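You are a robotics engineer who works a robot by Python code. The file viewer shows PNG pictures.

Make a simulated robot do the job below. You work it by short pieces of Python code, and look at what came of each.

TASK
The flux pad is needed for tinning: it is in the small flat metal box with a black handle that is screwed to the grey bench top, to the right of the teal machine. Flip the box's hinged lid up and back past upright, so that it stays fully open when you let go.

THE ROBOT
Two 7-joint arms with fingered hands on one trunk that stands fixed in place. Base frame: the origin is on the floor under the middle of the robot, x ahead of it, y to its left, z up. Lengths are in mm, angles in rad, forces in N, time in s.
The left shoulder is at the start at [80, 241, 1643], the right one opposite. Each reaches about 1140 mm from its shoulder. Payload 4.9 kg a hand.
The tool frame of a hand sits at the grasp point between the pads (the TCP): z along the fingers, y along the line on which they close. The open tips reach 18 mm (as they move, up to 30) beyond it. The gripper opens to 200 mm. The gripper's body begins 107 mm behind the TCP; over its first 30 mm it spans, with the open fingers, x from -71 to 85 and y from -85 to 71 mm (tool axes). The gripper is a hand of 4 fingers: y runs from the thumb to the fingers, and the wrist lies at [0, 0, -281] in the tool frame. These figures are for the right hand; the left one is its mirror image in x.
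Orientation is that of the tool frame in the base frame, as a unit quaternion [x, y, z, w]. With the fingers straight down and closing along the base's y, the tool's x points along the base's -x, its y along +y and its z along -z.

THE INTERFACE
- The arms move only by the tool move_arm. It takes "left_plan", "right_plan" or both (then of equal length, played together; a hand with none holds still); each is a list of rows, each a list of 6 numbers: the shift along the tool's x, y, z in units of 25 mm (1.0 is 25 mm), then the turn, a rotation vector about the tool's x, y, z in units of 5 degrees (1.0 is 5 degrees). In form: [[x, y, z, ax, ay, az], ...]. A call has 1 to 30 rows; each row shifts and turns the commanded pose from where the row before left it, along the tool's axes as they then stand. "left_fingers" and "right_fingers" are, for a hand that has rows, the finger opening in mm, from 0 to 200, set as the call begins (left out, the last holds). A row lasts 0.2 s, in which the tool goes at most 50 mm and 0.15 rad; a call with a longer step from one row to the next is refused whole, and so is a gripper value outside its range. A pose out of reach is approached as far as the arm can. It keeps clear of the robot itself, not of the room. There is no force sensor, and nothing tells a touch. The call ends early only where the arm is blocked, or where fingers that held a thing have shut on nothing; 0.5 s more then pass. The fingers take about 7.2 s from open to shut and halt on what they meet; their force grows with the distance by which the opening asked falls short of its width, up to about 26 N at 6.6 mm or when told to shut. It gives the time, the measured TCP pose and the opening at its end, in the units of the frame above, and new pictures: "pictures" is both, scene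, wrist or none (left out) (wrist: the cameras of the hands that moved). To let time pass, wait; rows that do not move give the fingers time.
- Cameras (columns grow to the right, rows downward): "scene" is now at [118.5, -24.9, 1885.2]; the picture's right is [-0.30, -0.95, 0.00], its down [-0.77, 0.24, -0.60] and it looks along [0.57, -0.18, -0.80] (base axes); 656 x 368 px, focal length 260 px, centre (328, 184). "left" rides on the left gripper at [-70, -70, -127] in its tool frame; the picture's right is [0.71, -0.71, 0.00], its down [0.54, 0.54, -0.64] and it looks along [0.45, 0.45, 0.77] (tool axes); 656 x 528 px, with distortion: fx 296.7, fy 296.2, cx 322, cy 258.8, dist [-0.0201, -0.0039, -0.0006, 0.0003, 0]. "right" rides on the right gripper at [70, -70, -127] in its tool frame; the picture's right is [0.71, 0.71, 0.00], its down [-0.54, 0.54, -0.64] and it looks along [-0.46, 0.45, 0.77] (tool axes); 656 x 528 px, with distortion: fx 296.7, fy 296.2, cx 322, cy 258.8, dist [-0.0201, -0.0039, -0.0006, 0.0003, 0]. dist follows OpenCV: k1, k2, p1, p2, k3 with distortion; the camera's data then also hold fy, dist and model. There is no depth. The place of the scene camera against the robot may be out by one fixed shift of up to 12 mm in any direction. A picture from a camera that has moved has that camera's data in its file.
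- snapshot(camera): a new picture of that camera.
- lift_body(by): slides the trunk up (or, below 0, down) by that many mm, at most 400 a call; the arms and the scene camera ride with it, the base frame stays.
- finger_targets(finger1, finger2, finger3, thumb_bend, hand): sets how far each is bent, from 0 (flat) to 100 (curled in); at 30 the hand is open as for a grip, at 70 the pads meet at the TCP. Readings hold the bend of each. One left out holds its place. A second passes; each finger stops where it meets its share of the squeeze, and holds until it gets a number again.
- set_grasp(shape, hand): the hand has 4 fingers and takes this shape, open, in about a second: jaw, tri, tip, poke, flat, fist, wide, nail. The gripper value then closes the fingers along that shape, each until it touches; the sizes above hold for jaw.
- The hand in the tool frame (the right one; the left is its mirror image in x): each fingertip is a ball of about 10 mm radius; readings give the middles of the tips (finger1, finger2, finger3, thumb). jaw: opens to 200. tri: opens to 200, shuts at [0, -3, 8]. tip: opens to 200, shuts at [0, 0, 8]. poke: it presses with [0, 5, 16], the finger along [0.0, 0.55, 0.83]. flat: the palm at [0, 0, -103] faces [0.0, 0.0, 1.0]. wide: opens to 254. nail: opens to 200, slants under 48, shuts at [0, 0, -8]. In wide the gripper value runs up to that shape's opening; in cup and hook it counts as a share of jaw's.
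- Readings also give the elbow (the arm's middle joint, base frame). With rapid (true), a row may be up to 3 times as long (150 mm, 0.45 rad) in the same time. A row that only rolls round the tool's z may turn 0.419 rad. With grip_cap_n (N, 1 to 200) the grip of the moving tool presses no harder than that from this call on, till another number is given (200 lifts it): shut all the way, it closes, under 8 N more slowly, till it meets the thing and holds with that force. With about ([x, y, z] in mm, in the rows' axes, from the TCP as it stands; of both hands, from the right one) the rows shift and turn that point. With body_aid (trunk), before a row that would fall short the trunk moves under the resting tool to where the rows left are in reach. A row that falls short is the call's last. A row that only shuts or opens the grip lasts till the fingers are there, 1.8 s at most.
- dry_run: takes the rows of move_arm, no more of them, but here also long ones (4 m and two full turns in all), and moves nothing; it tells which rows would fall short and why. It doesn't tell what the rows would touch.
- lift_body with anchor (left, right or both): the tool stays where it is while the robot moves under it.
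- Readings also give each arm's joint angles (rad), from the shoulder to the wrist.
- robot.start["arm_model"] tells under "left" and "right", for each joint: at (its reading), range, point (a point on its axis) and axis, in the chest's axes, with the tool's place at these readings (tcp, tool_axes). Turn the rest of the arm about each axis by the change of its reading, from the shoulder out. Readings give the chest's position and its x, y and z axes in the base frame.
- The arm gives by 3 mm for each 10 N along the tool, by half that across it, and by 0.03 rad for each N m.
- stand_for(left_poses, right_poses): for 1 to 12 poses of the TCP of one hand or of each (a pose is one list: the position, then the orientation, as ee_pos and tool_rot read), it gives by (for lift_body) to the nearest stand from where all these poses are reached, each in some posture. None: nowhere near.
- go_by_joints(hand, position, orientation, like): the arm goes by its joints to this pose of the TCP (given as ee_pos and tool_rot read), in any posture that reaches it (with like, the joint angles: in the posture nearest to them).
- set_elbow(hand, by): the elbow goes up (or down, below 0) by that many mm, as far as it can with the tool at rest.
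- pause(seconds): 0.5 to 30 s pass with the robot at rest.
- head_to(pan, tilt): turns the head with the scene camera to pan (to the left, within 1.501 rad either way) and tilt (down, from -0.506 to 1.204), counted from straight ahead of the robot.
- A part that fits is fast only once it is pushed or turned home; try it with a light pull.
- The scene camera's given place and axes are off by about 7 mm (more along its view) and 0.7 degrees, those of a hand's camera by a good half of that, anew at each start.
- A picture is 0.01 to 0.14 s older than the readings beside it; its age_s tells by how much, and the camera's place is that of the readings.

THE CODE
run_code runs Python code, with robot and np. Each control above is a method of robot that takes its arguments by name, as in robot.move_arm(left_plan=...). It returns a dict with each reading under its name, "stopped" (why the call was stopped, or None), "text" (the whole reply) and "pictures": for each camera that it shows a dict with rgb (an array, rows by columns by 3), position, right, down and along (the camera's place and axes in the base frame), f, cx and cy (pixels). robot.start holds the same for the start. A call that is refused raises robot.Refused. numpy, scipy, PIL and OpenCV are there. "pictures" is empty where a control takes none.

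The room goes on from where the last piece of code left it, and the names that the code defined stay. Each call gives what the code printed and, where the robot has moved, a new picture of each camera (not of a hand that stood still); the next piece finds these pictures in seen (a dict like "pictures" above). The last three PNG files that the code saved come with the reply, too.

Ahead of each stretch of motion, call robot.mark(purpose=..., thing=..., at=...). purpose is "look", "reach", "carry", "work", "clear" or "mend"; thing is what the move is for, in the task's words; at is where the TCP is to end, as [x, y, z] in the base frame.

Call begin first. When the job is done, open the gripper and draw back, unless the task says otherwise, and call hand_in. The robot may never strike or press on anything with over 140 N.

Request:
begin()

```text
The code runs in /workdir/runs/start0.
t: 0.0
left_ee_pos: [510.5, 291.0, 1044.1]
left_tool_rot: [0.0, 1.0, -0.001, -0.001]
left_width: 199.8
left_shape: jaw
left_bend: [30.0, 30.0, 30.0, 30.0]
left_fingertips: [[-110.3, -0.2, 8.3], [0.9, 110.1, 7.8], [109.7, 0.0, 8.1], [0.2, -110.2, 8.0]]
left_joint angles: [0.049, -0.012, 0.065, 2.005, 0.002, -1.991, 1.457]
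left_elbow: [117.2, 245.5, 1196.8]
right_ee_pos: [665.9, -123.9, 1053.4]
right_tool_rot: [0.0, 1.0, -0.001, -0.002]
right_width: 200.0
right_shape: jaw
right_bend: [30.0, 30.0, 30.0, 30.0]
right_fingertips: [[108.9, 0.0, 7.4], [-0.5, 109.2, 8.2], [-108.7, -0.5, 7.9], [-0.2, -110.2, 8.4]]
right_joint angles: [-0.222, 0.347, 0.03, 1.571, -0.01, -1.915, -1.382]
right_elbow: [269.7, -201.0, 1239.7]
trunk travel left (down, up): [-661.0, 179.0]
chest position: [5.1, 0.3, 1643.1]
chest axes: [[1.0, 0.0002, -0.0034], [-0.0002, 1.0, -0.0005], [0.0034, 0.0005, 1.0]]
head pan, tilt: [-0.304, 0.93]
at 0 s; pictures: scene, right, left
```

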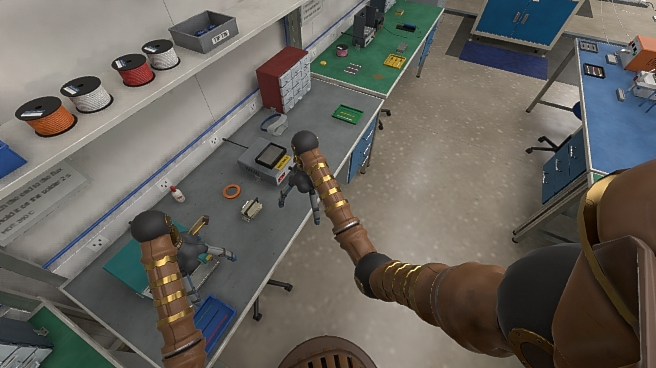

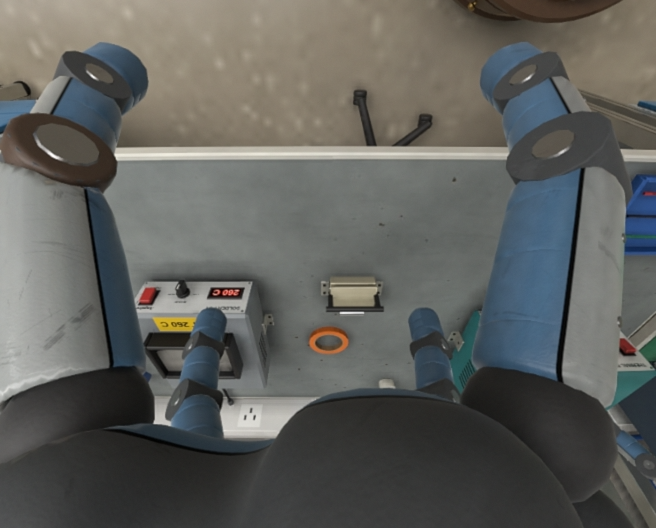

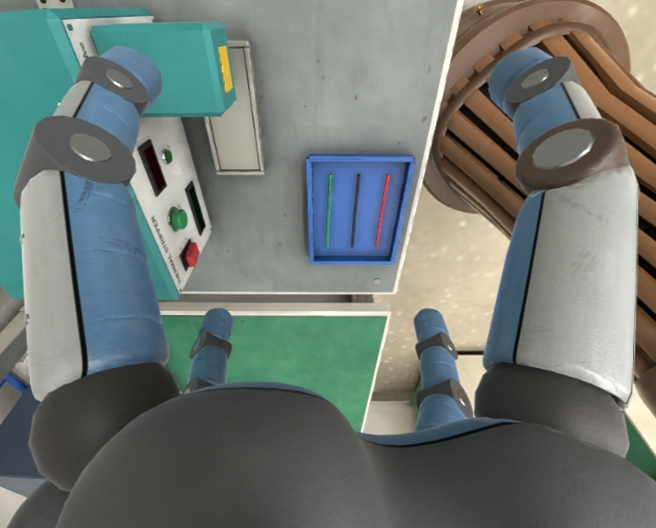

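```python
from PIL import Image
import cv2
S=robot.start
print(S.keys())
for k,p in S['pictures'].items():
    print(k,{a:(b if a!='rgb' else b.shape) for a,b in p.items()})
def crop(p,box,s,name):
    im=Image.fromarray(p['rgb']).crop(box)
    im=im.resize((im.width*s,im.height*s),Image.BICUBIC); im.save(name)
crop(S['pictures']['scene'],(210,170,300,240),10,'a.png')
crop(S['pictures']['right'],(300,260,410,340),9,'b.png')
print(S['arm_model'])
```

```text
dict_keys(['stopped', 'text', 't', 'left_ee_pos', 'left_tool_rot', 'left_width', 'left_shape', 'left_bend', 'left_fingertips', 'left_joint angles', 'left_elbow', 'right_ee_pos', 'right_tool_rot', 'right_width', 'right_shape', 'right_bend', 'right_fingertips', 'right_joint angles', 'right_elbow', 'trunk travel left (down, up)', 'chest position', 'chest axes', 'head pan, tilt', 'pictures', 'arm_model'])
scene {'position': array([ 118.5,  -24.9, 1885.2]), 'right': array([-0.2996, -0.9541,  0.0015]), 'down': array([-0.7669,  0.2399, -0.5953]), 'along': array([ 0.5676, -0.1795, -0.8035]), 'f': 259.7, 'cx': 328.0, 'cy': 184.0, 'age_s': 0.021, 'rgb': (368, 656, 3)}
right {'position': array([ 596.8, -192.9, 1182.2]), 'right': array([-0.7064,  0.7078,  0.0011]), 'down': array([0.5433, 0.5413, 0.6418]), 'along': array([ 0.4536,  0.4539, -0.7669]), 'f': 296.7, 'cx': 322.0, 'cy': 258.8, 'fy': 296.2, 'dist': array([-0.0201, -0.0039, -0.0006,  0.0003,  0.    ]), 'model': 'radial', 'age_s': 0.051, 'rgb': (528, 656, 3)}
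left {'position': array([ 582.3,  221.7, 1171.6]), 'right': array([-7.067e-01, -7.075e-01,  3.000e-04]), 'down': array([-0.5414,  0.5411,  0.6436]), 'along': array([-0.4556,  0.4545, -0.7655]), 'f': 296.7, 'cx': 322.0, 'cy': 258.8, 'fy': 296.2, 'dist': array([-0.0201, -0.0039, -0.0006,  0.0003,  0.    ]), 'model': 'radial', 'age_s': 0.03, 'rgb': (528, 656, 3)}
{'left': {'at': [0.04904, -0.01169, 0.06528, 2.00626, 0.00105, -1.99212, 1.45718], 'range': [[-1.8675, 1.8675], [-1.15192, 2.16421], [-2.56563, 2.56563], [0.03491, 2.56563], [-2.86234, 2.86234], [-2.00713, 2.00713], [-3.00197, 3.00197]], 'point': [[74.0, 240.1, 110.8], [74.4, 240.2, 0.5], [73.2, 240.2, -133.6], [111.8, 244.8, -447.0], [248.3, 260.5, -430.0], [502.1, 289.5, -313.7], [502.5, 289.6, -383.7]], 'axis': [[-0.0034, -0.0005, 1.0], [0.0491, -0.9988, -0.0003], [0.0083, 0.0001, 1.0], [0.114, -0.9935, -0.0008], [-0.9042, -0.1035, -0.4143], [0.1136, -0.9935, 0.0001], [-0.0059, -0.0005, 1.0]], 'slides': [False, False, False, False, False, False, False], 'tcp': [503.7, 289.7, -594.4], 'tool_axes': [[-1.0, -0.0002, -0.0059], [-0.0002, 1.0, 0.0005], [0.0059, 0.0005, -1.0]]}, 'right': {'at': [-0.22113, 0.34732, 0.03037, 1.57045, -0.01134, -1.91532, -1.38195], 'range': [[-1.8675, 1.8675], [-1.15192, 2.16421], [-2.56563, 2.56563], [0.03491, 2.56563], [-2.86234, 2.86234], [-2.00713, 2.00713], [-3.00197, 3.00197]], 'point': [[74.0, -241.8, 110.6], [74.4, -241.7, 0.3], [119.3, -231.6, -125.7], [262.5, -200.8, -405.5], [398.2, -174.4, -399.0], [657.2, -124.9, -302.7], [657.6, -124.8, -372.7]], 'axis': [[0.0034, 0.0005, -1.0], [0.2194, -0.9756, 0.0003], [0.3353, 0.0751, -0.9391], [0.1915, -0.9814, -0.0101], [0.9225, 0.1765, 0.3432], [0.1877, -0.9822, 0.0005], [0.0058, 0.0006, -1.0]], 'slides': [False, False, False, False,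 False, False, False], 'tcp': [658.8, -124.7, -583.4], 'tool_axes': [[-1.0, 0.0, -0.0058], [0.0, 1.0, 0.0006], [0.0058, 0.0006, -1.0]]}}
at 0 s; pictures: a.png, b.png
```

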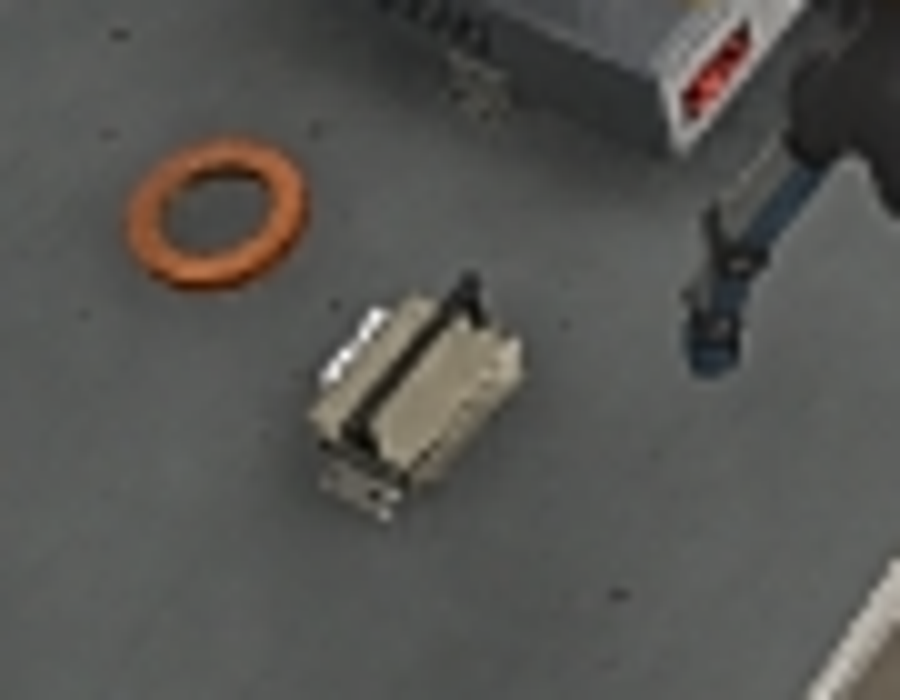

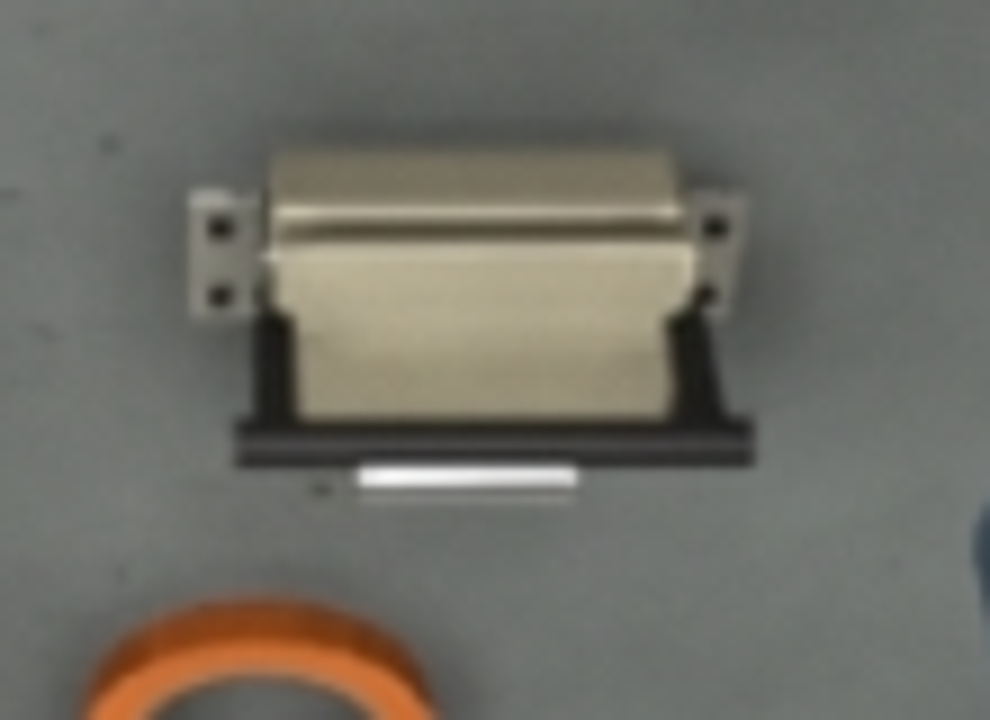

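```python
def ray(p,u,v):
    if 'dist' in p:
        K=np.array([[p['f'],0,p['cx']],[0,p['fy'],p['cy']],[0,0,1]])
        x,y=cv2.undistortPoints(np.array([[[u,v]]],float),K,np.array(p['dist']))[0,0]
    else:
        x,y=(u-p['cx'])/p['f'],(v-p['cy'])/p['f']
    d=p['along']+x*p['right']+y*p['down']
    return np.array(p['position']),d/np.linalg.norm(d)
def proj(p,P):
    P=np.atleast_2d(P)-p['position']
    c=np.stack([P@p['right'],P@p['down'],P@p['along']],1)
    if 'dist' in p:
        K=np.array([[p['f'],0,p['cx']],[0,p['fy'],p['cy']],[0,0,1]])
        return cv2.projectPoints(c,np.zeros(3),np.zeros(3),K,np.array(p['dist']))[0][:,0]
    return np.stack([c[:,0]/c[:,2]*p['f']+p['cx'],c[:,1]/c[:,2]*p['f']+p['cy']],1)
def tri(obs):
    A=np.zeros((3,3));b=np.zeros(3);R=[]
    for p,u,v in obs:
        o,d=ray(p,u,v);M=np.eye(3)-np.outer(d,d);A+=M;b+=M@o;R.append((o,M))
    X=np.linalg.solve(A,b)
    return X,[round(float(np.linalg.norm(M@(X-o))),1) for o,M in R]
def onz(p,u,v,z):
    o,d=ray(p,u,v);return o+d*(z-o[2])/d[2]
sc=S['pictures']['scene'];rc=S['pictures']['right'];lc=S['pictures']['left']
def A(x,y):return (sc,210+x/10-.5,170+y/10-.5)
def B(x,y):return (rc,300+x/9-.5,260+y/9-.5)
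np.set_printoptions(precision=1,suppress=True)
for n,a,b in [('barR',A(470,280),B(236,443)),('barL',A(350,435),B(755,443)),('hingeR',A(380,315),B(358,478)),('hingeL',A(328,378),B(577,478)),('ring',A(218,208),(rc,329,341.5)),('lidFR',A(510,338),B(270,255)),('lidFL',A(405,472),B(695,250)),('spot',A(617,596),(rc,381,223.5))]:
    print(n,*tri([a,b]))
ims=[robot.snapshot(camera='scene') for i in range(6)]
print(ims[0].keys())
```

```text
barR [877.8  94.7 841.6] [2.8, 2.8]
barL [801.6 157.6 850.8] [3.4, 3.4]
hingeR [888.2 142.3 816.7] [3.1, 3.1]
hingeL [852.2 168.7 824.3] [4.8, 4.8]
ring [989.5 216.6 797.8] [5.2, 5.2]
lidFR [857.9  84.  813. ] [3.8, 3.8]
lidFL [797.1 141.5 814.7] [4.0, 4.0]
spot [717.8  58.7 787.6] [5.2, 5.2]
dict_keys(['stopped', 'text', 'taken', 'pictures'])
at 0 s; pictures: none, as the robot has not moved
```

```python
from scipy.spatial.transform import Rotation as Rot
U=np.array([1,1,0])/2**.5;W=np.array([-1,1,0])/2**.5;Z=np.array([0,0,1.])
def uw(P):return np.array([P@U,P@W,P[2]])
avg=np.mean([i['pictures']['scene']['rgb'] for i in ims],0).astype(np.uint8)
Image.fromarray(avg).crop((0,0,400,368)).resize((1400,1288),Image.LANCZOS).save('a.png')
for n,p,u,v in [('edge',rc,150,158),('edge',rc,480,160),('edge',sc,210,368),('edge',sc,330,188),('back',sc,62,288),('back',sc,225,140),('back',rc,200,396),('edgeL',lc,393,291),('edgeL',lc,459,0),('pot foot',rc,269,320),('teal foot',rc,456,340),('teal foot',lc,55,3),('spot',rc,381,223.5),('spot2',rc,454,179.5)]:
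    print(n,uw(onz(p,u,v,790)))
print('bar',uw(np.array([840,126,846])))
for z in (1200,1300,1400):
    print('shelf',z,uw(onz(sc,0,190,z)),uw(onz(sc,290,5,z)),uw(onz(sc,0,118,z)))
def pose(P,R):return list(P)+list(Rot.from_matrix(R).as_quat())
R0=np.stack([-U,W,-Z],1)
for lean in (0,20,33,45):
    R=Rot.from_rotvec(-U*np.radians(lean)).as_matrix()@R0
    ps=[pose(np.array([840,126,846])+a*U+b*Z,R) for a,b in[(-15,80),(-15,0),(40,35),(88,20),(95,90)]]
    print(lean,R[:,2],robot.stand_for(left_poses=ps)['text'])
```

```text
edge [ 435.5 -790.6  790. ]
edge [ 439.2 -343.8  790. ]
edge [435.3  65.1 790. ]
edge [ 419.1 -803.4  790. ]
back [1150.6  140.9  790. ]
back [1139.5 -826.1  790. ]
back [1125.2 -907.3  790. ]
edgeL [436.6 143.9 790. ]
edgeL [ 433.9 -266.6  790. ]
pot foot [ 780.5 -669.1  790. ]
teal foot [ 853.9 -256.2  790. ]
teal foot [ 835.4 -268.4  790. ]
spot [ 541.6 -465.7  790. ]
spot2 [ 467.7 -371.4  790. ]
bar [ 683.1 -504.9  846. ]
shelf 1200 [1225.1  -40.6 1200. ] [ 1217.4 -1758.2  1200. ] [1625.7 -232.  1200. ]
shelf 1300 [1056.   -49.5 1300. ] [ 1049.4 -1516.4  1300. ] [1398.1 -213.  1300. ]
shelf 1400 [ 886.8  -58.3 1400. ] [  881.4 -1274.6  1400. ] [1170.5 -193.9 1400. ]
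0 [ 0.  0. -1.] by: None
20 [ 0.2 -0.2 -0.9] by: -500.0
33 [ 0.4 -0.4 -0.8] by: -500.0
45 [ 0.5 -0.5 -0.7] by: -500.0
at 0 s; pictures: scene, a.png
```

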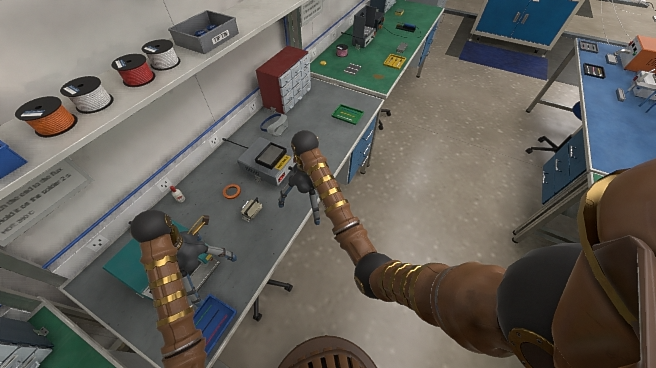

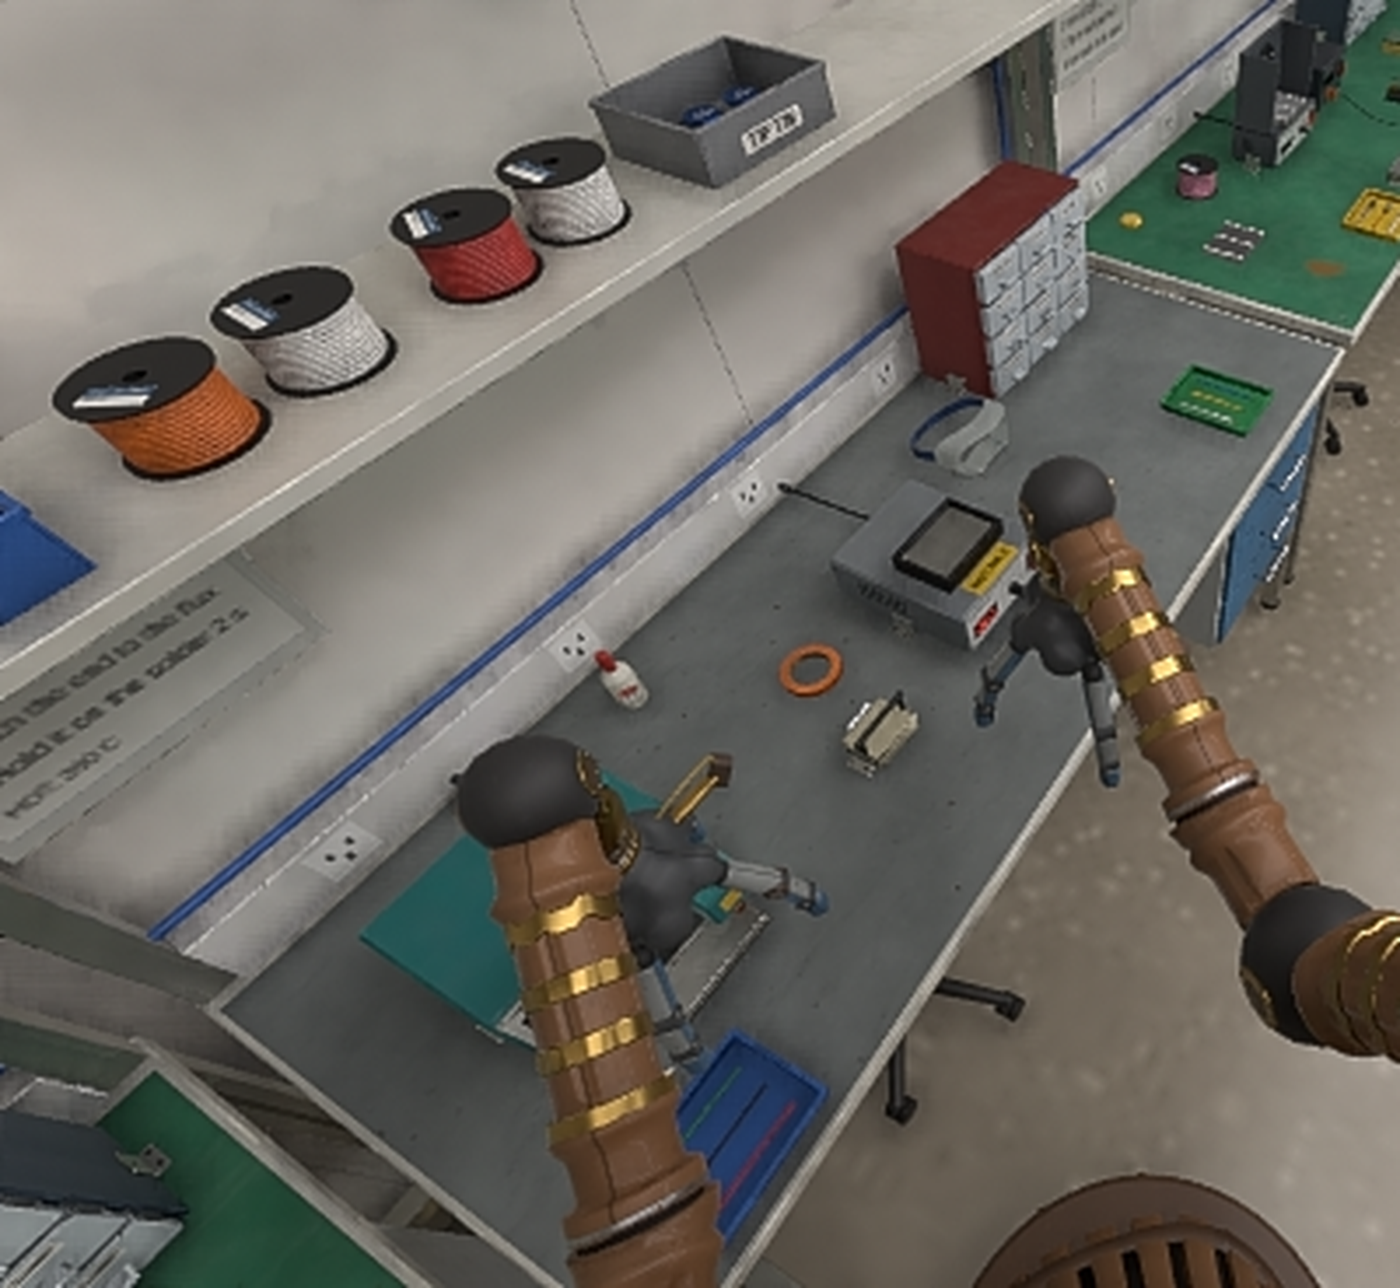

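```python
bar=np.array([840,126,846.])
def Rl(lw,lu,yaw=0):
    return Rot.from_rotvec(-W*np.radians(lu)).as_matrix()@Rot.from_rotvec(-U*np.radians(lw)).as_matrix()@Rot.from_rotvec(Z*np.radians(yaw)).as_matrix()@R0
shL=np.array([80,241,1643.]);shR=np.array([80,-241,1643.])
for lw,lu in [(33,0),(45,0),(60,0),(33,15),(45,20),(20,30),(0,33),(15,45),(15,60)]:
    R=Rl(lw,lu)
    Ps=[bar+a*U+b*Z for a,b in[(-15,0),(40,35),(80,20)]]
    ps=[pose(P,R) for P in Ps]
    wr=Ps[-1]-281*R[:,2]
    print(lw,lu,uw(R[:,2]*100),'L',wr-shL,robot.stand_for(left_poses=ps)['text'],'R',wr-shR,robot.stand_for(right_poses=ps)['text'])
def cur(r,h):return np.array(r[h+'_ee_pos']),Rot.from_quat(r[h+'_tool_rot']).as_matrix()
def rows(P,R,poses):
    out=[]
    for Q,Rq in poses:
        out.append(list(R.T@(Q-P)/25)+list(np.degrees(Rot.from_matrix(R.T@Rq).as_rotvec())/5));P,R=Q,Rq
    return [[float(x) for x in r] for r in out]
P,R=cur(S,'left')
print(robot.dry_run(left_plan=rows(P,R,[(bar+a*U+b*Z,Rl(33,0)) for a,b in[(-15,100),(-15,0),(40,35),(80,20)]]))['text'])
```

```text
33 0 [ -0.  -54.5 -83.9] L [ 708.4   49.8 -541.3] by: -500.0 R [ 708.4  531.8 -541.3] by: None
45 0 [ -0.  -70.7 -70.7] L [ 676.1   82.1 -578.3] by: -500.0 R [ 676.1  564.1 -578.3] by: None
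60 0 [ -0.  -86.6 -50. ] L [ 644.5  113.6 -636.5] by: -400.0 R [ 644.5  595.6 -636.5] by: None
33 15 [ 21.7 -54.5 -81. ] L [ 665.2    6.7 -549.4] by: -400.0 R [ 665.2  488.7 -549.4] by: None
45 20 [ 24.2 -70.7 -66.4] L [ 628.    34.  -590.3] by: -300.0 R [ 628.   516.  -590.3] by: -600.0
20 30 [ 47.  -34.2 -81.4] L [ 655.3  -83.8 -548.3] by: -400.0 R [ 655.3  398.2 -548.3] by: -500.0
0 33 [ 54.5   0.  -83.9] L [ 708.4 -166.6 -541.3] by: -500.0 R [ 708.4  315.4 -541.3] by: -500.0
15 45 [ 68.3 -25.9 -68.3] L [ 629.4 -142.7 -585.1] by: -400.0 R [ 629.4  339.3 -585.1] by: -500.0
15 60 [ 83.7 -25.9 -48.3] L [ 598.9 -173.2 -641.3] by: -400.0 R [ 598.9  308.8 -641.3] by: -500.0
left hand would fall short: row 4 (row 4: the arm is stretched; short by 35.0 mm and 0.0 rad; the last pose is in reach with the trunk moved by -50.0 mm; with body_aid the robot looks for a place from which the rows are in reach)
left fingertips at the last pose, as now bent (base frame): [[977.0, 257.0, 861.0], [834.0, 245.0, 801.0], [822.0, 101.0, 861.0], [965.0, 114.0, 921.0]]
at 0 s; pictures: scene
```

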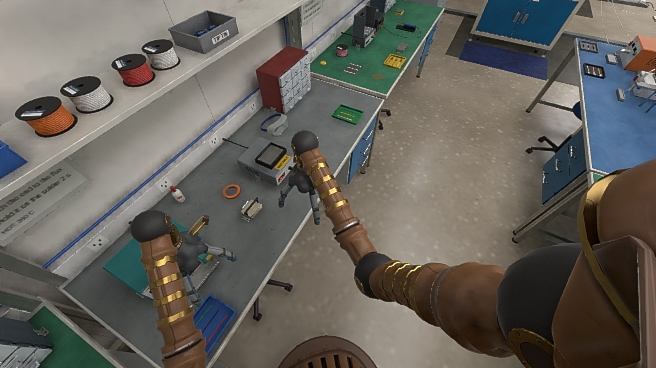

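```python
print('teal label',uw(tri([(lc,225,68),(sc,208.4,257.5)])[0]))
robot.mark(purpose='reach',thing="black handle of the box's lid",at=[830,116,845])
r=robot.set_grasp(shape='poke',hand='left');print(r['text'])
```

```text
teal label [ 645.8 -219.   903.7]
t: 1.6
left_ee_pos: [510.4, 290.7, 1044.4]
left_tool_rot: [0.0, 1.0, -0.001, -0.001]
left_width: 0.0
left_shape: poke
left_bend: [75.0, 76.0, 75.0, 85.0]
left_fingertips: [[-33.5, 0.7, -36.7], [-0.3, 31.4, -35.8], [32.9, 0.0, -37.4], [0.1, 2.6, 6.8]]
left_joint angles: [0.049, -0.01, 0.065, 2.007, 0.002, -1.993, 1.457]
left_elbow: [117.2, 245.5, 1196.8]
right_ee_pos: [665.8, -124.2, 1053.6]
right_tool_rot: [0.0, 1.0, -0.001, -0.002]
right_width: 200.0
right_shape: jaw
right_bend: [30.0, 30.0, 30.0, 30.0]
right_fingertips: [[108.9, 0.0, 7.4], [-0.5, 109.2, 8.2], [-108.7, -0.5, 7.9], [-0.2, -110.2, 8.4]]
right_joint angles: [-0.222, 0.347, 0.03, 1.571, -0.012, -1.916, -1.382]
right_elbow: [264.8, -199.3, 1235.5]
trunk travel left (down, up): [-661.0, 179.0]
chest position: [5.1, 0.3, 1643.1]
chest axes: [[1.0, 0.0, -0.0034], [0.0, 1.0, -0.0005], [0.0034, 0.0005, 1.0]]
head pan, tilt: [-0.304, 0.93]
at 2 s; pictures: scene, left
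```

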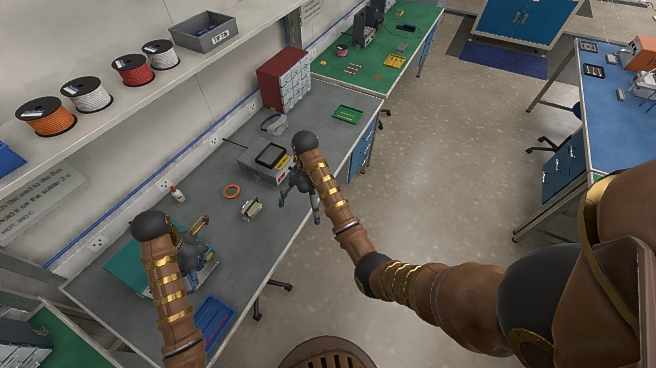

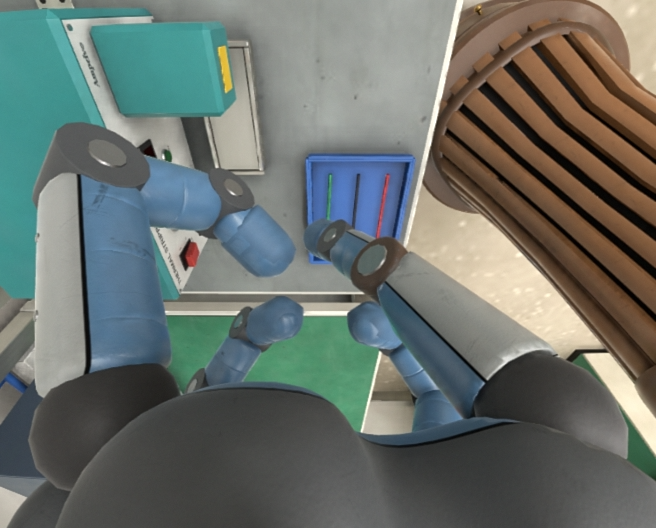

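```python
from scipy.spatial.transform import Slerp
def line(P,R,Q,Rq,n,ease=True):
    sl=Slerp([0,1],Rot.from_matrix([R,Rq]));o=[]
    for i in range(1,n+1):
        t=i/n; s=t*t*(3-2*t) if ease else t
        o.append((P+(Q-P)*s,sl(min(s,1)).as_matrix()))
    return o
Rw=Rl(25,0)
P,R=cur(r,'left')
Q=bar-30*U;Q[2]=1044
pl=rows(P,R,line(P,R,Q,Rw,12))
d=robot.dry_run(left_plan=pl)['text'];print(d)
if 'fall short' not in d or 'no row' in d:
    r=robot.move_arm(left_plan=pl,pictures='both');print(r['text'])
    r1=r
```

```text
every row is in reach
left fingertips at the last pose, as now bent (base frame): [[830.0, 138.0, 1079.0], [788.0, 134.0, 1064.0], [784.0, 92.0, 1079.0], [819.0, 103.0, 1038.0]]
t: 5.2
left_ee_pos: [818.8, 103.3, 1045.4]
left_tool_rot: [-0.374, 0.902, -0.199, 0.084]
left_width: 0.0
left_shape: poke
left_bend: [75.0, 75.0, 75.0, 80.0]
left_fingertips: [[-34.0, -0.2, -39.2], [0.0, 33.8, -38.3], [33.1, 0.1, -38.7], [-0.1, 0.1, 8.3]]
left_joint angles: [-0.169, 0.466, 0.129, 1.309, 0.23, -1.438, 2.407]
left_elbow: [315.7, 207.4, 1262.0]
right_ee_pos: [665.8, -124.4, 1053.6]
right_tool_rot: [0.0, 1.0, -0.001, -0.002]
right_width: 200.0
right_shape: jaw
right_bend: [30.0, 30.0, 30.0, 30.0]
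right_fingertips: [[108.9, 0.0, 7.4], [-0.5, 109.2, 8.2], [-108.7, -0.5, 7.9], [-0.2, -110.2, 8.4]]
right_joint angles: [-0.222, 0.346, 0.03, 1.576, -0.012, -1.918, -1.382]
right_elbow: [265.2, -199.4, 1236.4]
left joints allow a turn about the tool's z of: [6.109, -0.698]
trunk travel left (down, up): [-661.0, 179.0]
chest position: [7.7, 0.6, 1642.0]
chest axes: [[1.0, 0.0, -0.0045], [0.0, 1.0, -0.0001], [0.0045, 0.0001, 1.0]]
head pan, tilt: [-0.304, 0.93]
at 5 s; pictures: scene, left
```

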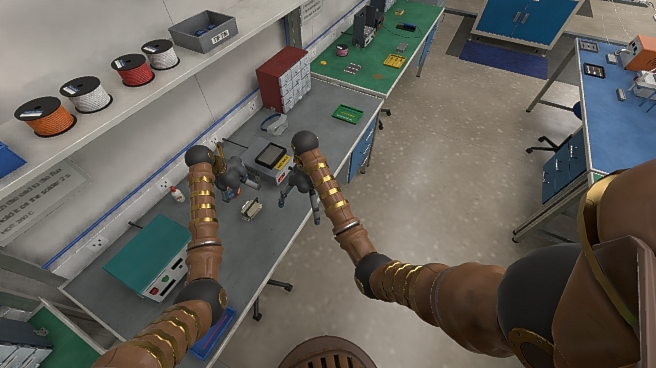

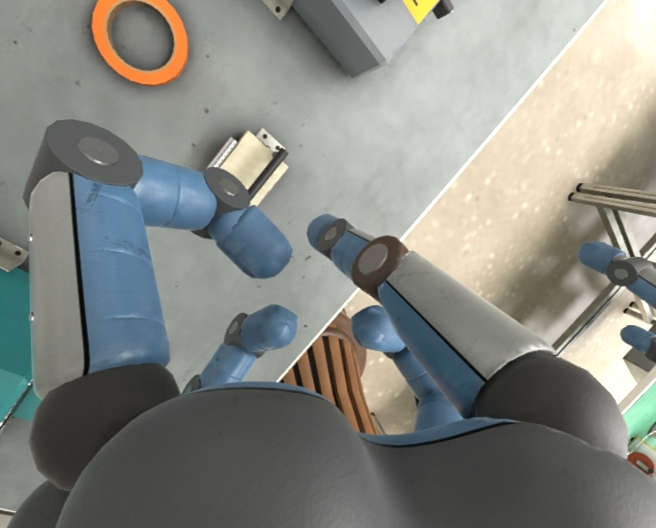

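```python
rc1=robot.snapshot(camera='right')['pictures']['right']
lc1=r1['pictures']['left'];sc1=r1['pictures']['scene']
crop(lc1,(195,115,305,215),9,'a.png')
print('barR',uw(tri([(lc1,284,152),B(236,443)])[0]))
r=robot.lift_body(by=-140);print(r['text']);r2=r
lc2,rc2,sc2=[robot.snapshot(camera=c)['pictures'][c] for c in('left','right','scene')]
```

```text
barR [ 670.1 -550.5  853.5]
t: 7.5
left_ee_pos: [818.5, 103.8, 907.0]
left_tool_rot: [-0.374, 0.902, -0.199, 0.084]
left_width: 0.0
left_shape: poke
left_bend: [75.0, 75.0, 75.0, 80.0]
left_fingertips: [[-34.0, -0.2, -39.2], [0.0, 33.8, -38.3], [33.1, 0.1, -38.7], [-0.1, 0.1, 8.3]]
left_joint angles: [-0.157, 0.468, 0.112, 1.307, 0.236, -1.438, 2.412]
left_elbow: [316.1, 206.6, 1120.6]
right_ee_pos: [665.8, -124.5, 915.2]
right_tool_rot: [0.0, 1.0, -0.001, -0.002]
right_width: 200.0
right_shape: jaw
right_bend: [30.0, 30.0, 30.0, 30.0]
right_fingertips: [[108.9, 0.0, 7.4], [-0.5, 109.2, 8.2], [-108.7, -0.5, 7.9], [-0.2, -110.2, 8.4]]
right_joint angles: [-0.223, 0.346, 0.031, 1.576, -0.012, -1.92, -1.382]
right_elbow: [268.4, -200.2, 1096.7]
trunk travel left (down, up): [-521.0, 319.0]
chest position: [6.5, 0.2, 1504.1]
chest axes: [[1.0, 0.0, -0.0043], [0.0, 1.0, -0.0001], [0.0043, 0.0001, 1.0]]
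head pan, tilt: [-0.304, 0.93]
at 8 s; pictures: scene, right, left, a.png
```

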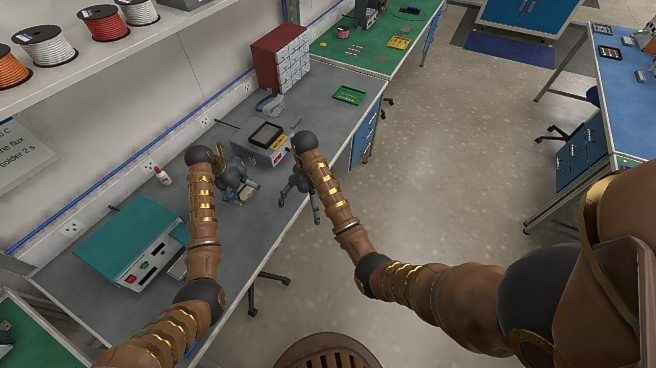

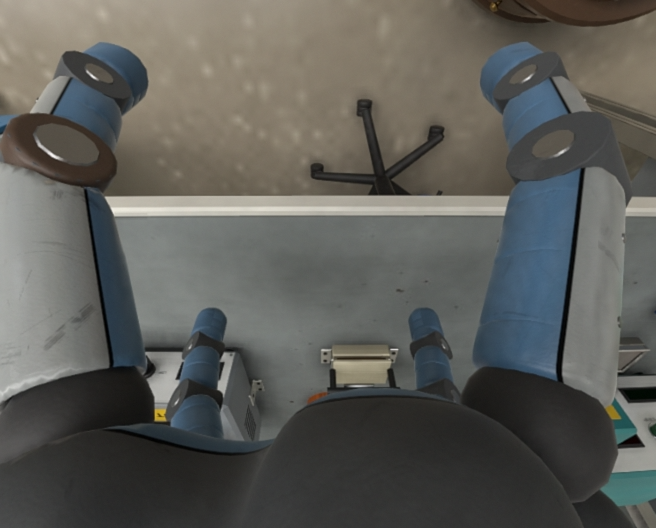

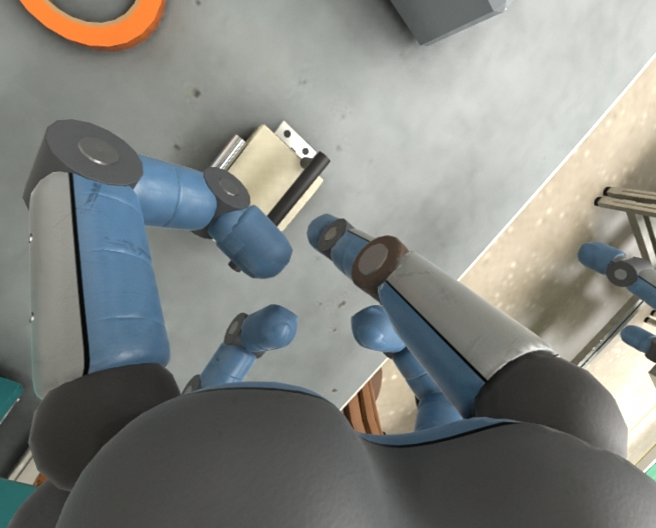

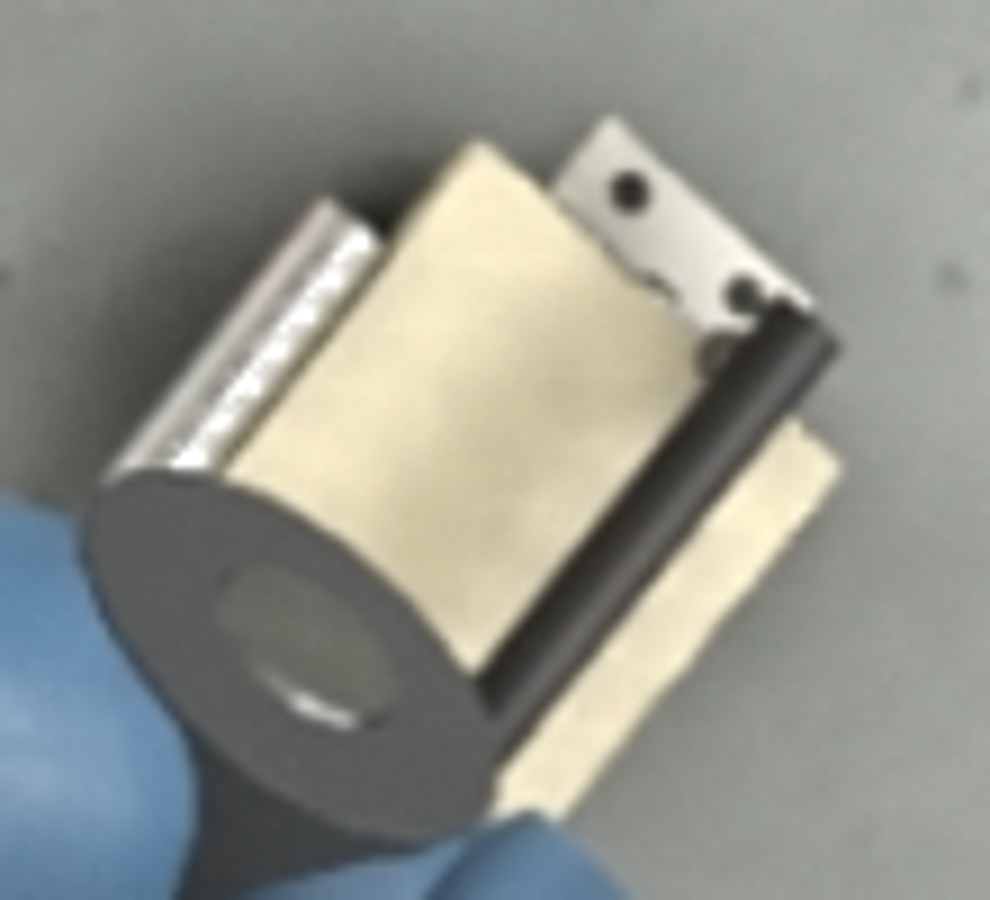

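```python
crop(lc2,(200,110,350,285),7,'a.png')
crop(rc2,(310,335,410,400),10,'b.png')
crop(sc2,(210,155,290,225),10,'c.png')
```

```text
at 8 s; pictures: a.png, b.png, c.png
```

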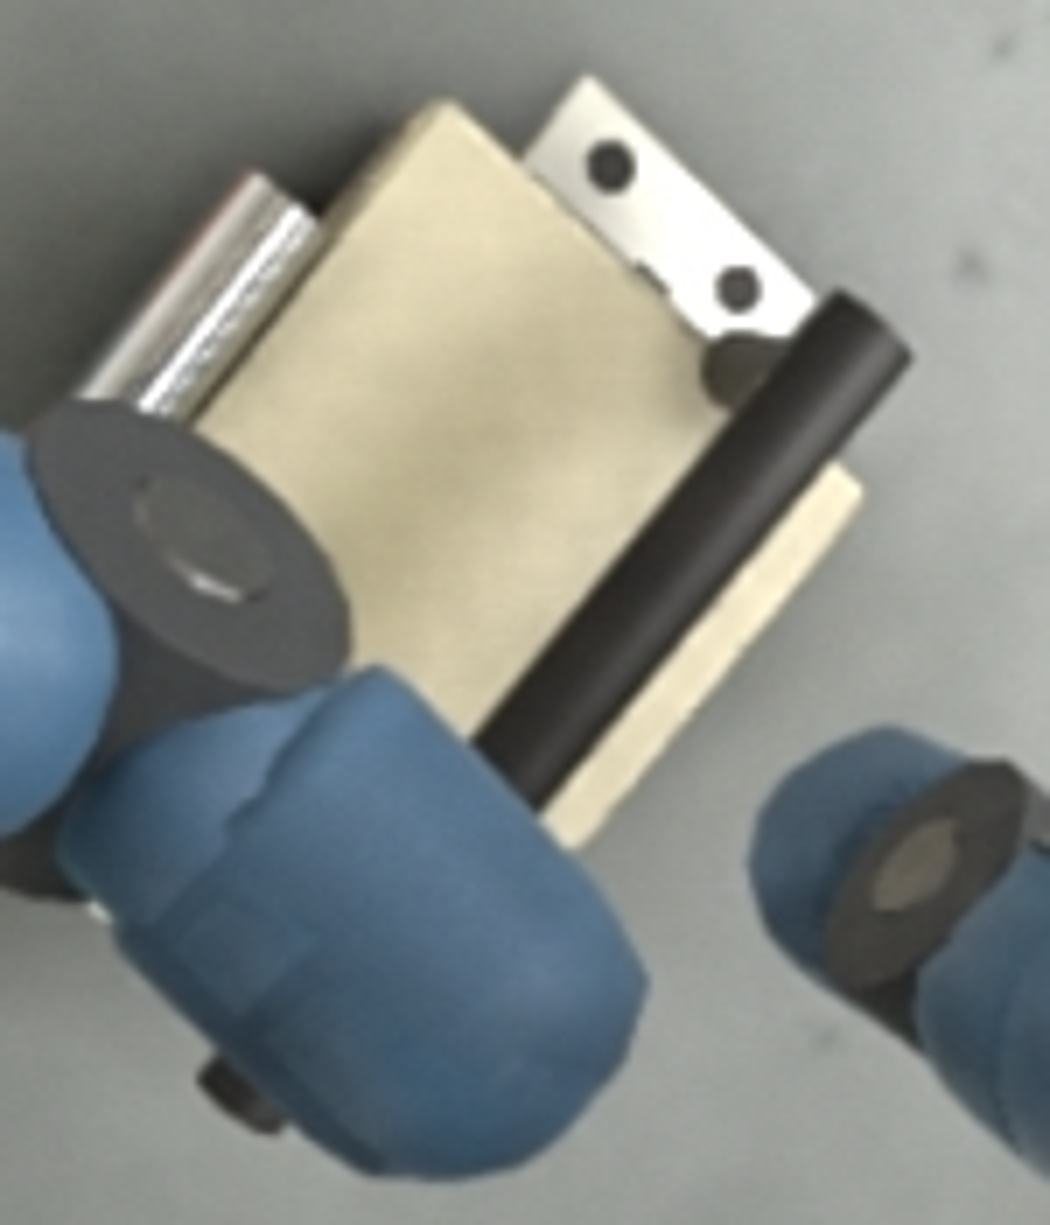

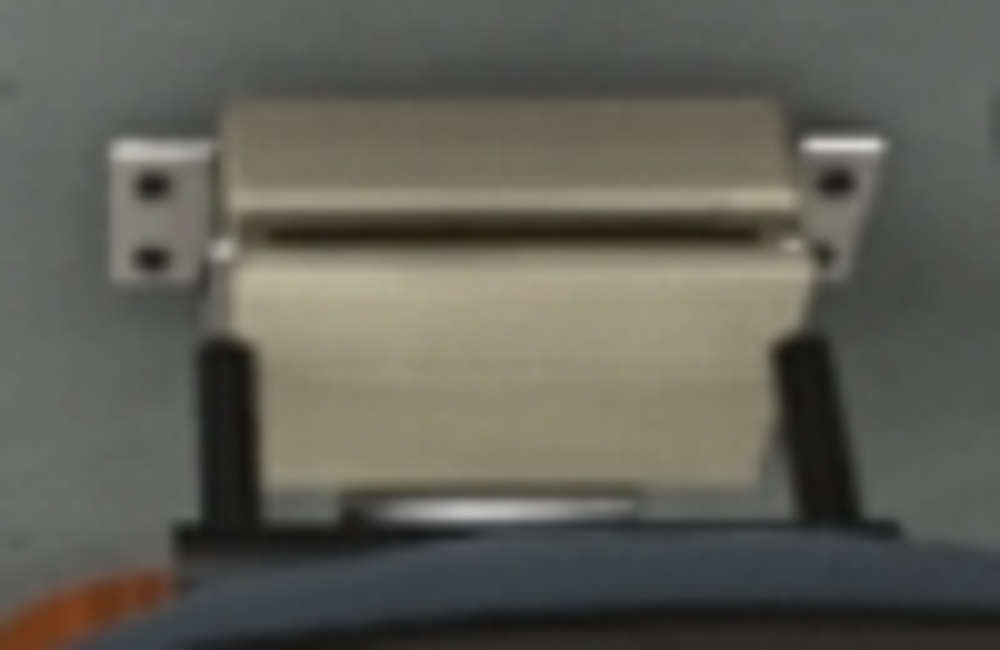

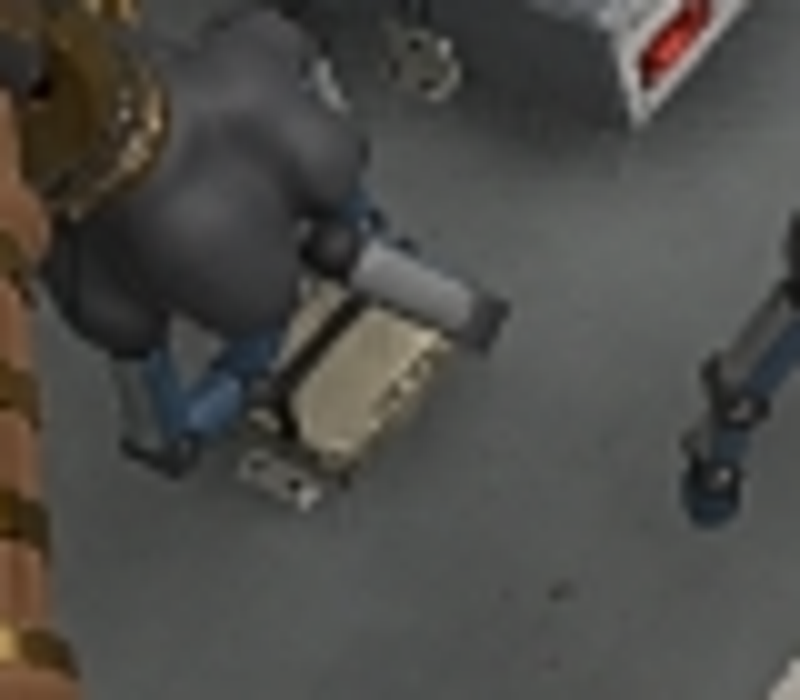

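```python
from scipy.optimize import least_squares
def mk(p,cam,x0,y0,s):return lambda x,y:(cam,p,x0+x/s-.5,y0+y/s-.5)
a0=mk(sc,0,210,170,10);b0=mk(rc,1,300,260,9);l1=mk(lc1,2,195,115,9);l2=mk(lc2,2,200,110,7);b2=mk(rc2,1,310,335,10);a2=mk(sc2,0,210,155,10)
obs={
'screwRF':[b0(221,228),b2(153,185),l1(745,294),l2(738,288)],
'screwRB':[b0(220,295),b2(151,259),l1(628,190),l2(611,165)],
'screwLF':[b0(714,228),b2(835,181),a0(378,497),a2(297,486)],
'tabRB':[b0(191,317),b2(111,283),l1(612,112),l2(588,72)],
'barR':[a0(470,280),b0(236,443),l1(813,322),l2(877,320)],
'barL':[a0(350,435),b0(755,443),l2(236,1108)],
'hingeR':[a0(380,315),b0(358,480),l1(358,222),l2(290,200),b2(345,512)],
'hingeL':[a0(328,378),b0(577,480),b2(645,512)],
'lidFR':[b0(270,258),b2(228,265),l1(846,464),l2(866,490)],
'lidFL':[b0(697,255),b2(815,262),a0(405,472),a2(335,462)],
'lidBR':[b2(245,487),l1(480,138),l2(448,98)],
'lidBL':[b2(757,485),a0(312,415)],
'postR':[b0(272,320),b2(225,352),l1(722,356),l2(742,370)],
'spot':[a0(617,596),a2(560,590),(1,rc,381,223.5),(1,rc2,399,290),(2,lc2,341.5,304)],
'spotb':[b0(320,489),(2,lc1,207,111),(2,lc2,197,93),a0(337,303)],
'spotc':[b0(110,144),l1(955,277),l2(968,265)],
}
def adj(p,e):
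    q=dict(p);M=np.stack([p['right'],p['down'],p['along']],1)
    q['position']=p['position']+M@e[:3];M=M@Rot.from_rotvec(e[3:]).as_matrix()
    q['right'],q['down'],q['along']=M.T;return q
names=list(obs)
X0=np.array([tri([o[1:] for o in obs[n]])[0] for n in names])
PL,RL=cur(r2,'left');PR,RR=cur(r2,'right')
tipL=PL+RL@np.array(r2['left_fingertips'][3])
print('tip proj',proj(lc2,tipL),'seen',l2(885,860)[2:],'right f2',proj(lc2,PR+RR@np.array(r2['right_fingertips'][1])))
def res(x):
    E=x[:18].reshape(3,6);X=x[18:].reshape(-1,3);o=[]
    for n,Xi in zip(names,X):
        for c,p,u,v in obs[n]:o+=list((proj(adj(p,E[c]),Xi)[0]-[u,v])/.5)
    for c,s in enumerate((1,.55,.55)):o+=list(E[c,:3]/(5*s))+list(E[c,3:]/(.008*s))
    o+=list((proj(adj(lc2,E[2]),tipL)[0]-l2(885,860)[2:])/2)
    return np.array(o)
f=least_squares(res,np.r_[np.zeros(18),X0.ravel()],loss='soft_l1',x_scale='jac')
E=f.x[:18].reshape(3,6);X=dict(zip(names,f.x[18:].reshape(-1,3)))
print(E[:,:3],np.degrees(E[:,3:]),np.std(f.fun))
for n,x0 in zip(names,X0):print(n,uw(X[n]),uw(x0))
print('tip',uw(tipL))
```

```text
tip proj [[322.4 240.5]] seen (325.92857142857144, 232.35714285714286) right f2 [[465.6 397.4]]
[[ 0.7  0.8 -1.4]
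 [ 7.   0.1  1.5]
 [-2.2  3.  -0.4]] [[-0.3  0.2 -0.3]
 [-0.1 -0.1 -0.1]
 [-0.3  0.4 -0.1]] 0.6886157346257438
screwRF [ 668.5 -549.   800.9] [ 670.6 -554.   797.8]
screwRB [ 688.2 -549.   800.9] [ 690.5 -554.1  797.7]
screwLF [ 667.3 -449.9  801.4] [ 678.4 -454.6  795.1]
tabRB [ 696.  -554.9  800.1] [ 698.3 -560.2  796.9]
barR [ 668.4 -547.1  856.8] [ 672.5 -550.3  857.8]
barL [ 668.3 -450.6  856.6] [ 672.3 -455.   857.1]
hingeR [ 712.9 -521.1  828.4] [ 717.  -525.6  827.2]
hingeL [ 710.3 -476.7  830. ] [ 721.2 -482.3  824.7]
lidFR [ 648.9 -539.2  826.1] [ 650.9 -544.2  823.9]
lidFL [ 651.1 -458.9  824.2] [ 660.5 -463.7  818.7]
lidBR [ 707.5 -538.6  827.3] [ 709.8 -542.4  825.4]
lidBL [ 705.8 -460.4  827.9] [ 719.1 -465.5  822.5]
postR [ 668.5 -539.1  827.1] [ 670.7 -544.   823.9]
spot [ 538.8 -461.8  798.6] [ 544.6 -465.9  796.9]
spotb [ 752.2 -526.   798.8] [ 756.2 -530.8  799.9]
spotc [ 647.8 -570.8  797.6] [ 649.5 -575.7  793.7]
tip [ 652.3 -508.8  899.4]
at 8 s; pictures: none, as the robot has not moved
```

```python
def xyz(u,w,z):return u*U+w*W+z*Z
tipT=np.array([0,0,8.3])
def tcp(u,w,z):return xyz(u,w,z)-Rw@tipT
P,R=cur(r,'left')
Q=tcp(649.5,-507,846)
robot.mark(purpose='reach',thing="black handle of the box's lid",at=[float(v) for v in Q])
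pl=rows(P,R,line(P,R,Q,R,6))
r=robot.move_arm(left_plan=pl,pictures='both');r3=r
P,R=cur(r,'left');print(r['stopped'],uw(P+R@np.array(r['left_fingertips'][3])),r['left_fingertips'])
lc3=r['pictures']['left'];sc3=r['pictures']['scene']
def overlay(p,c,pts,box,s,name,segs=()):
    im=np.array(Image.fromarray(p['rgb']).crop(box).resize(((box[2]-box[0])*s,(box[3]-box[1])*s),Image.BICUBIC))
    g=lambda P:tuple(int(v) for v in (proj(adj(p,E[c]),P)[0]+.5-box[:2])*s)
    for P in pts:cv2.circle(im,g(P),4,(255,0,0),-1)
    for a,b,col in segs:cv2.line(im,g(a),g(b),col,1)
    Image.fromarray(im).save(name)
overlay(lc3,2,list(X.values())+[P+R@tipT],(190,90,400,330),5,'a.png')
```

```text
None [ 649.5 -505.7  844.3] [[-34.0, -0.2, -39.2], [0.0, 33.8, -38.3], [33.1, 0.1, -38.7], [-0.1, 0.1, 8.3]]
at 9 s; pictures: scene, left, a.png
```

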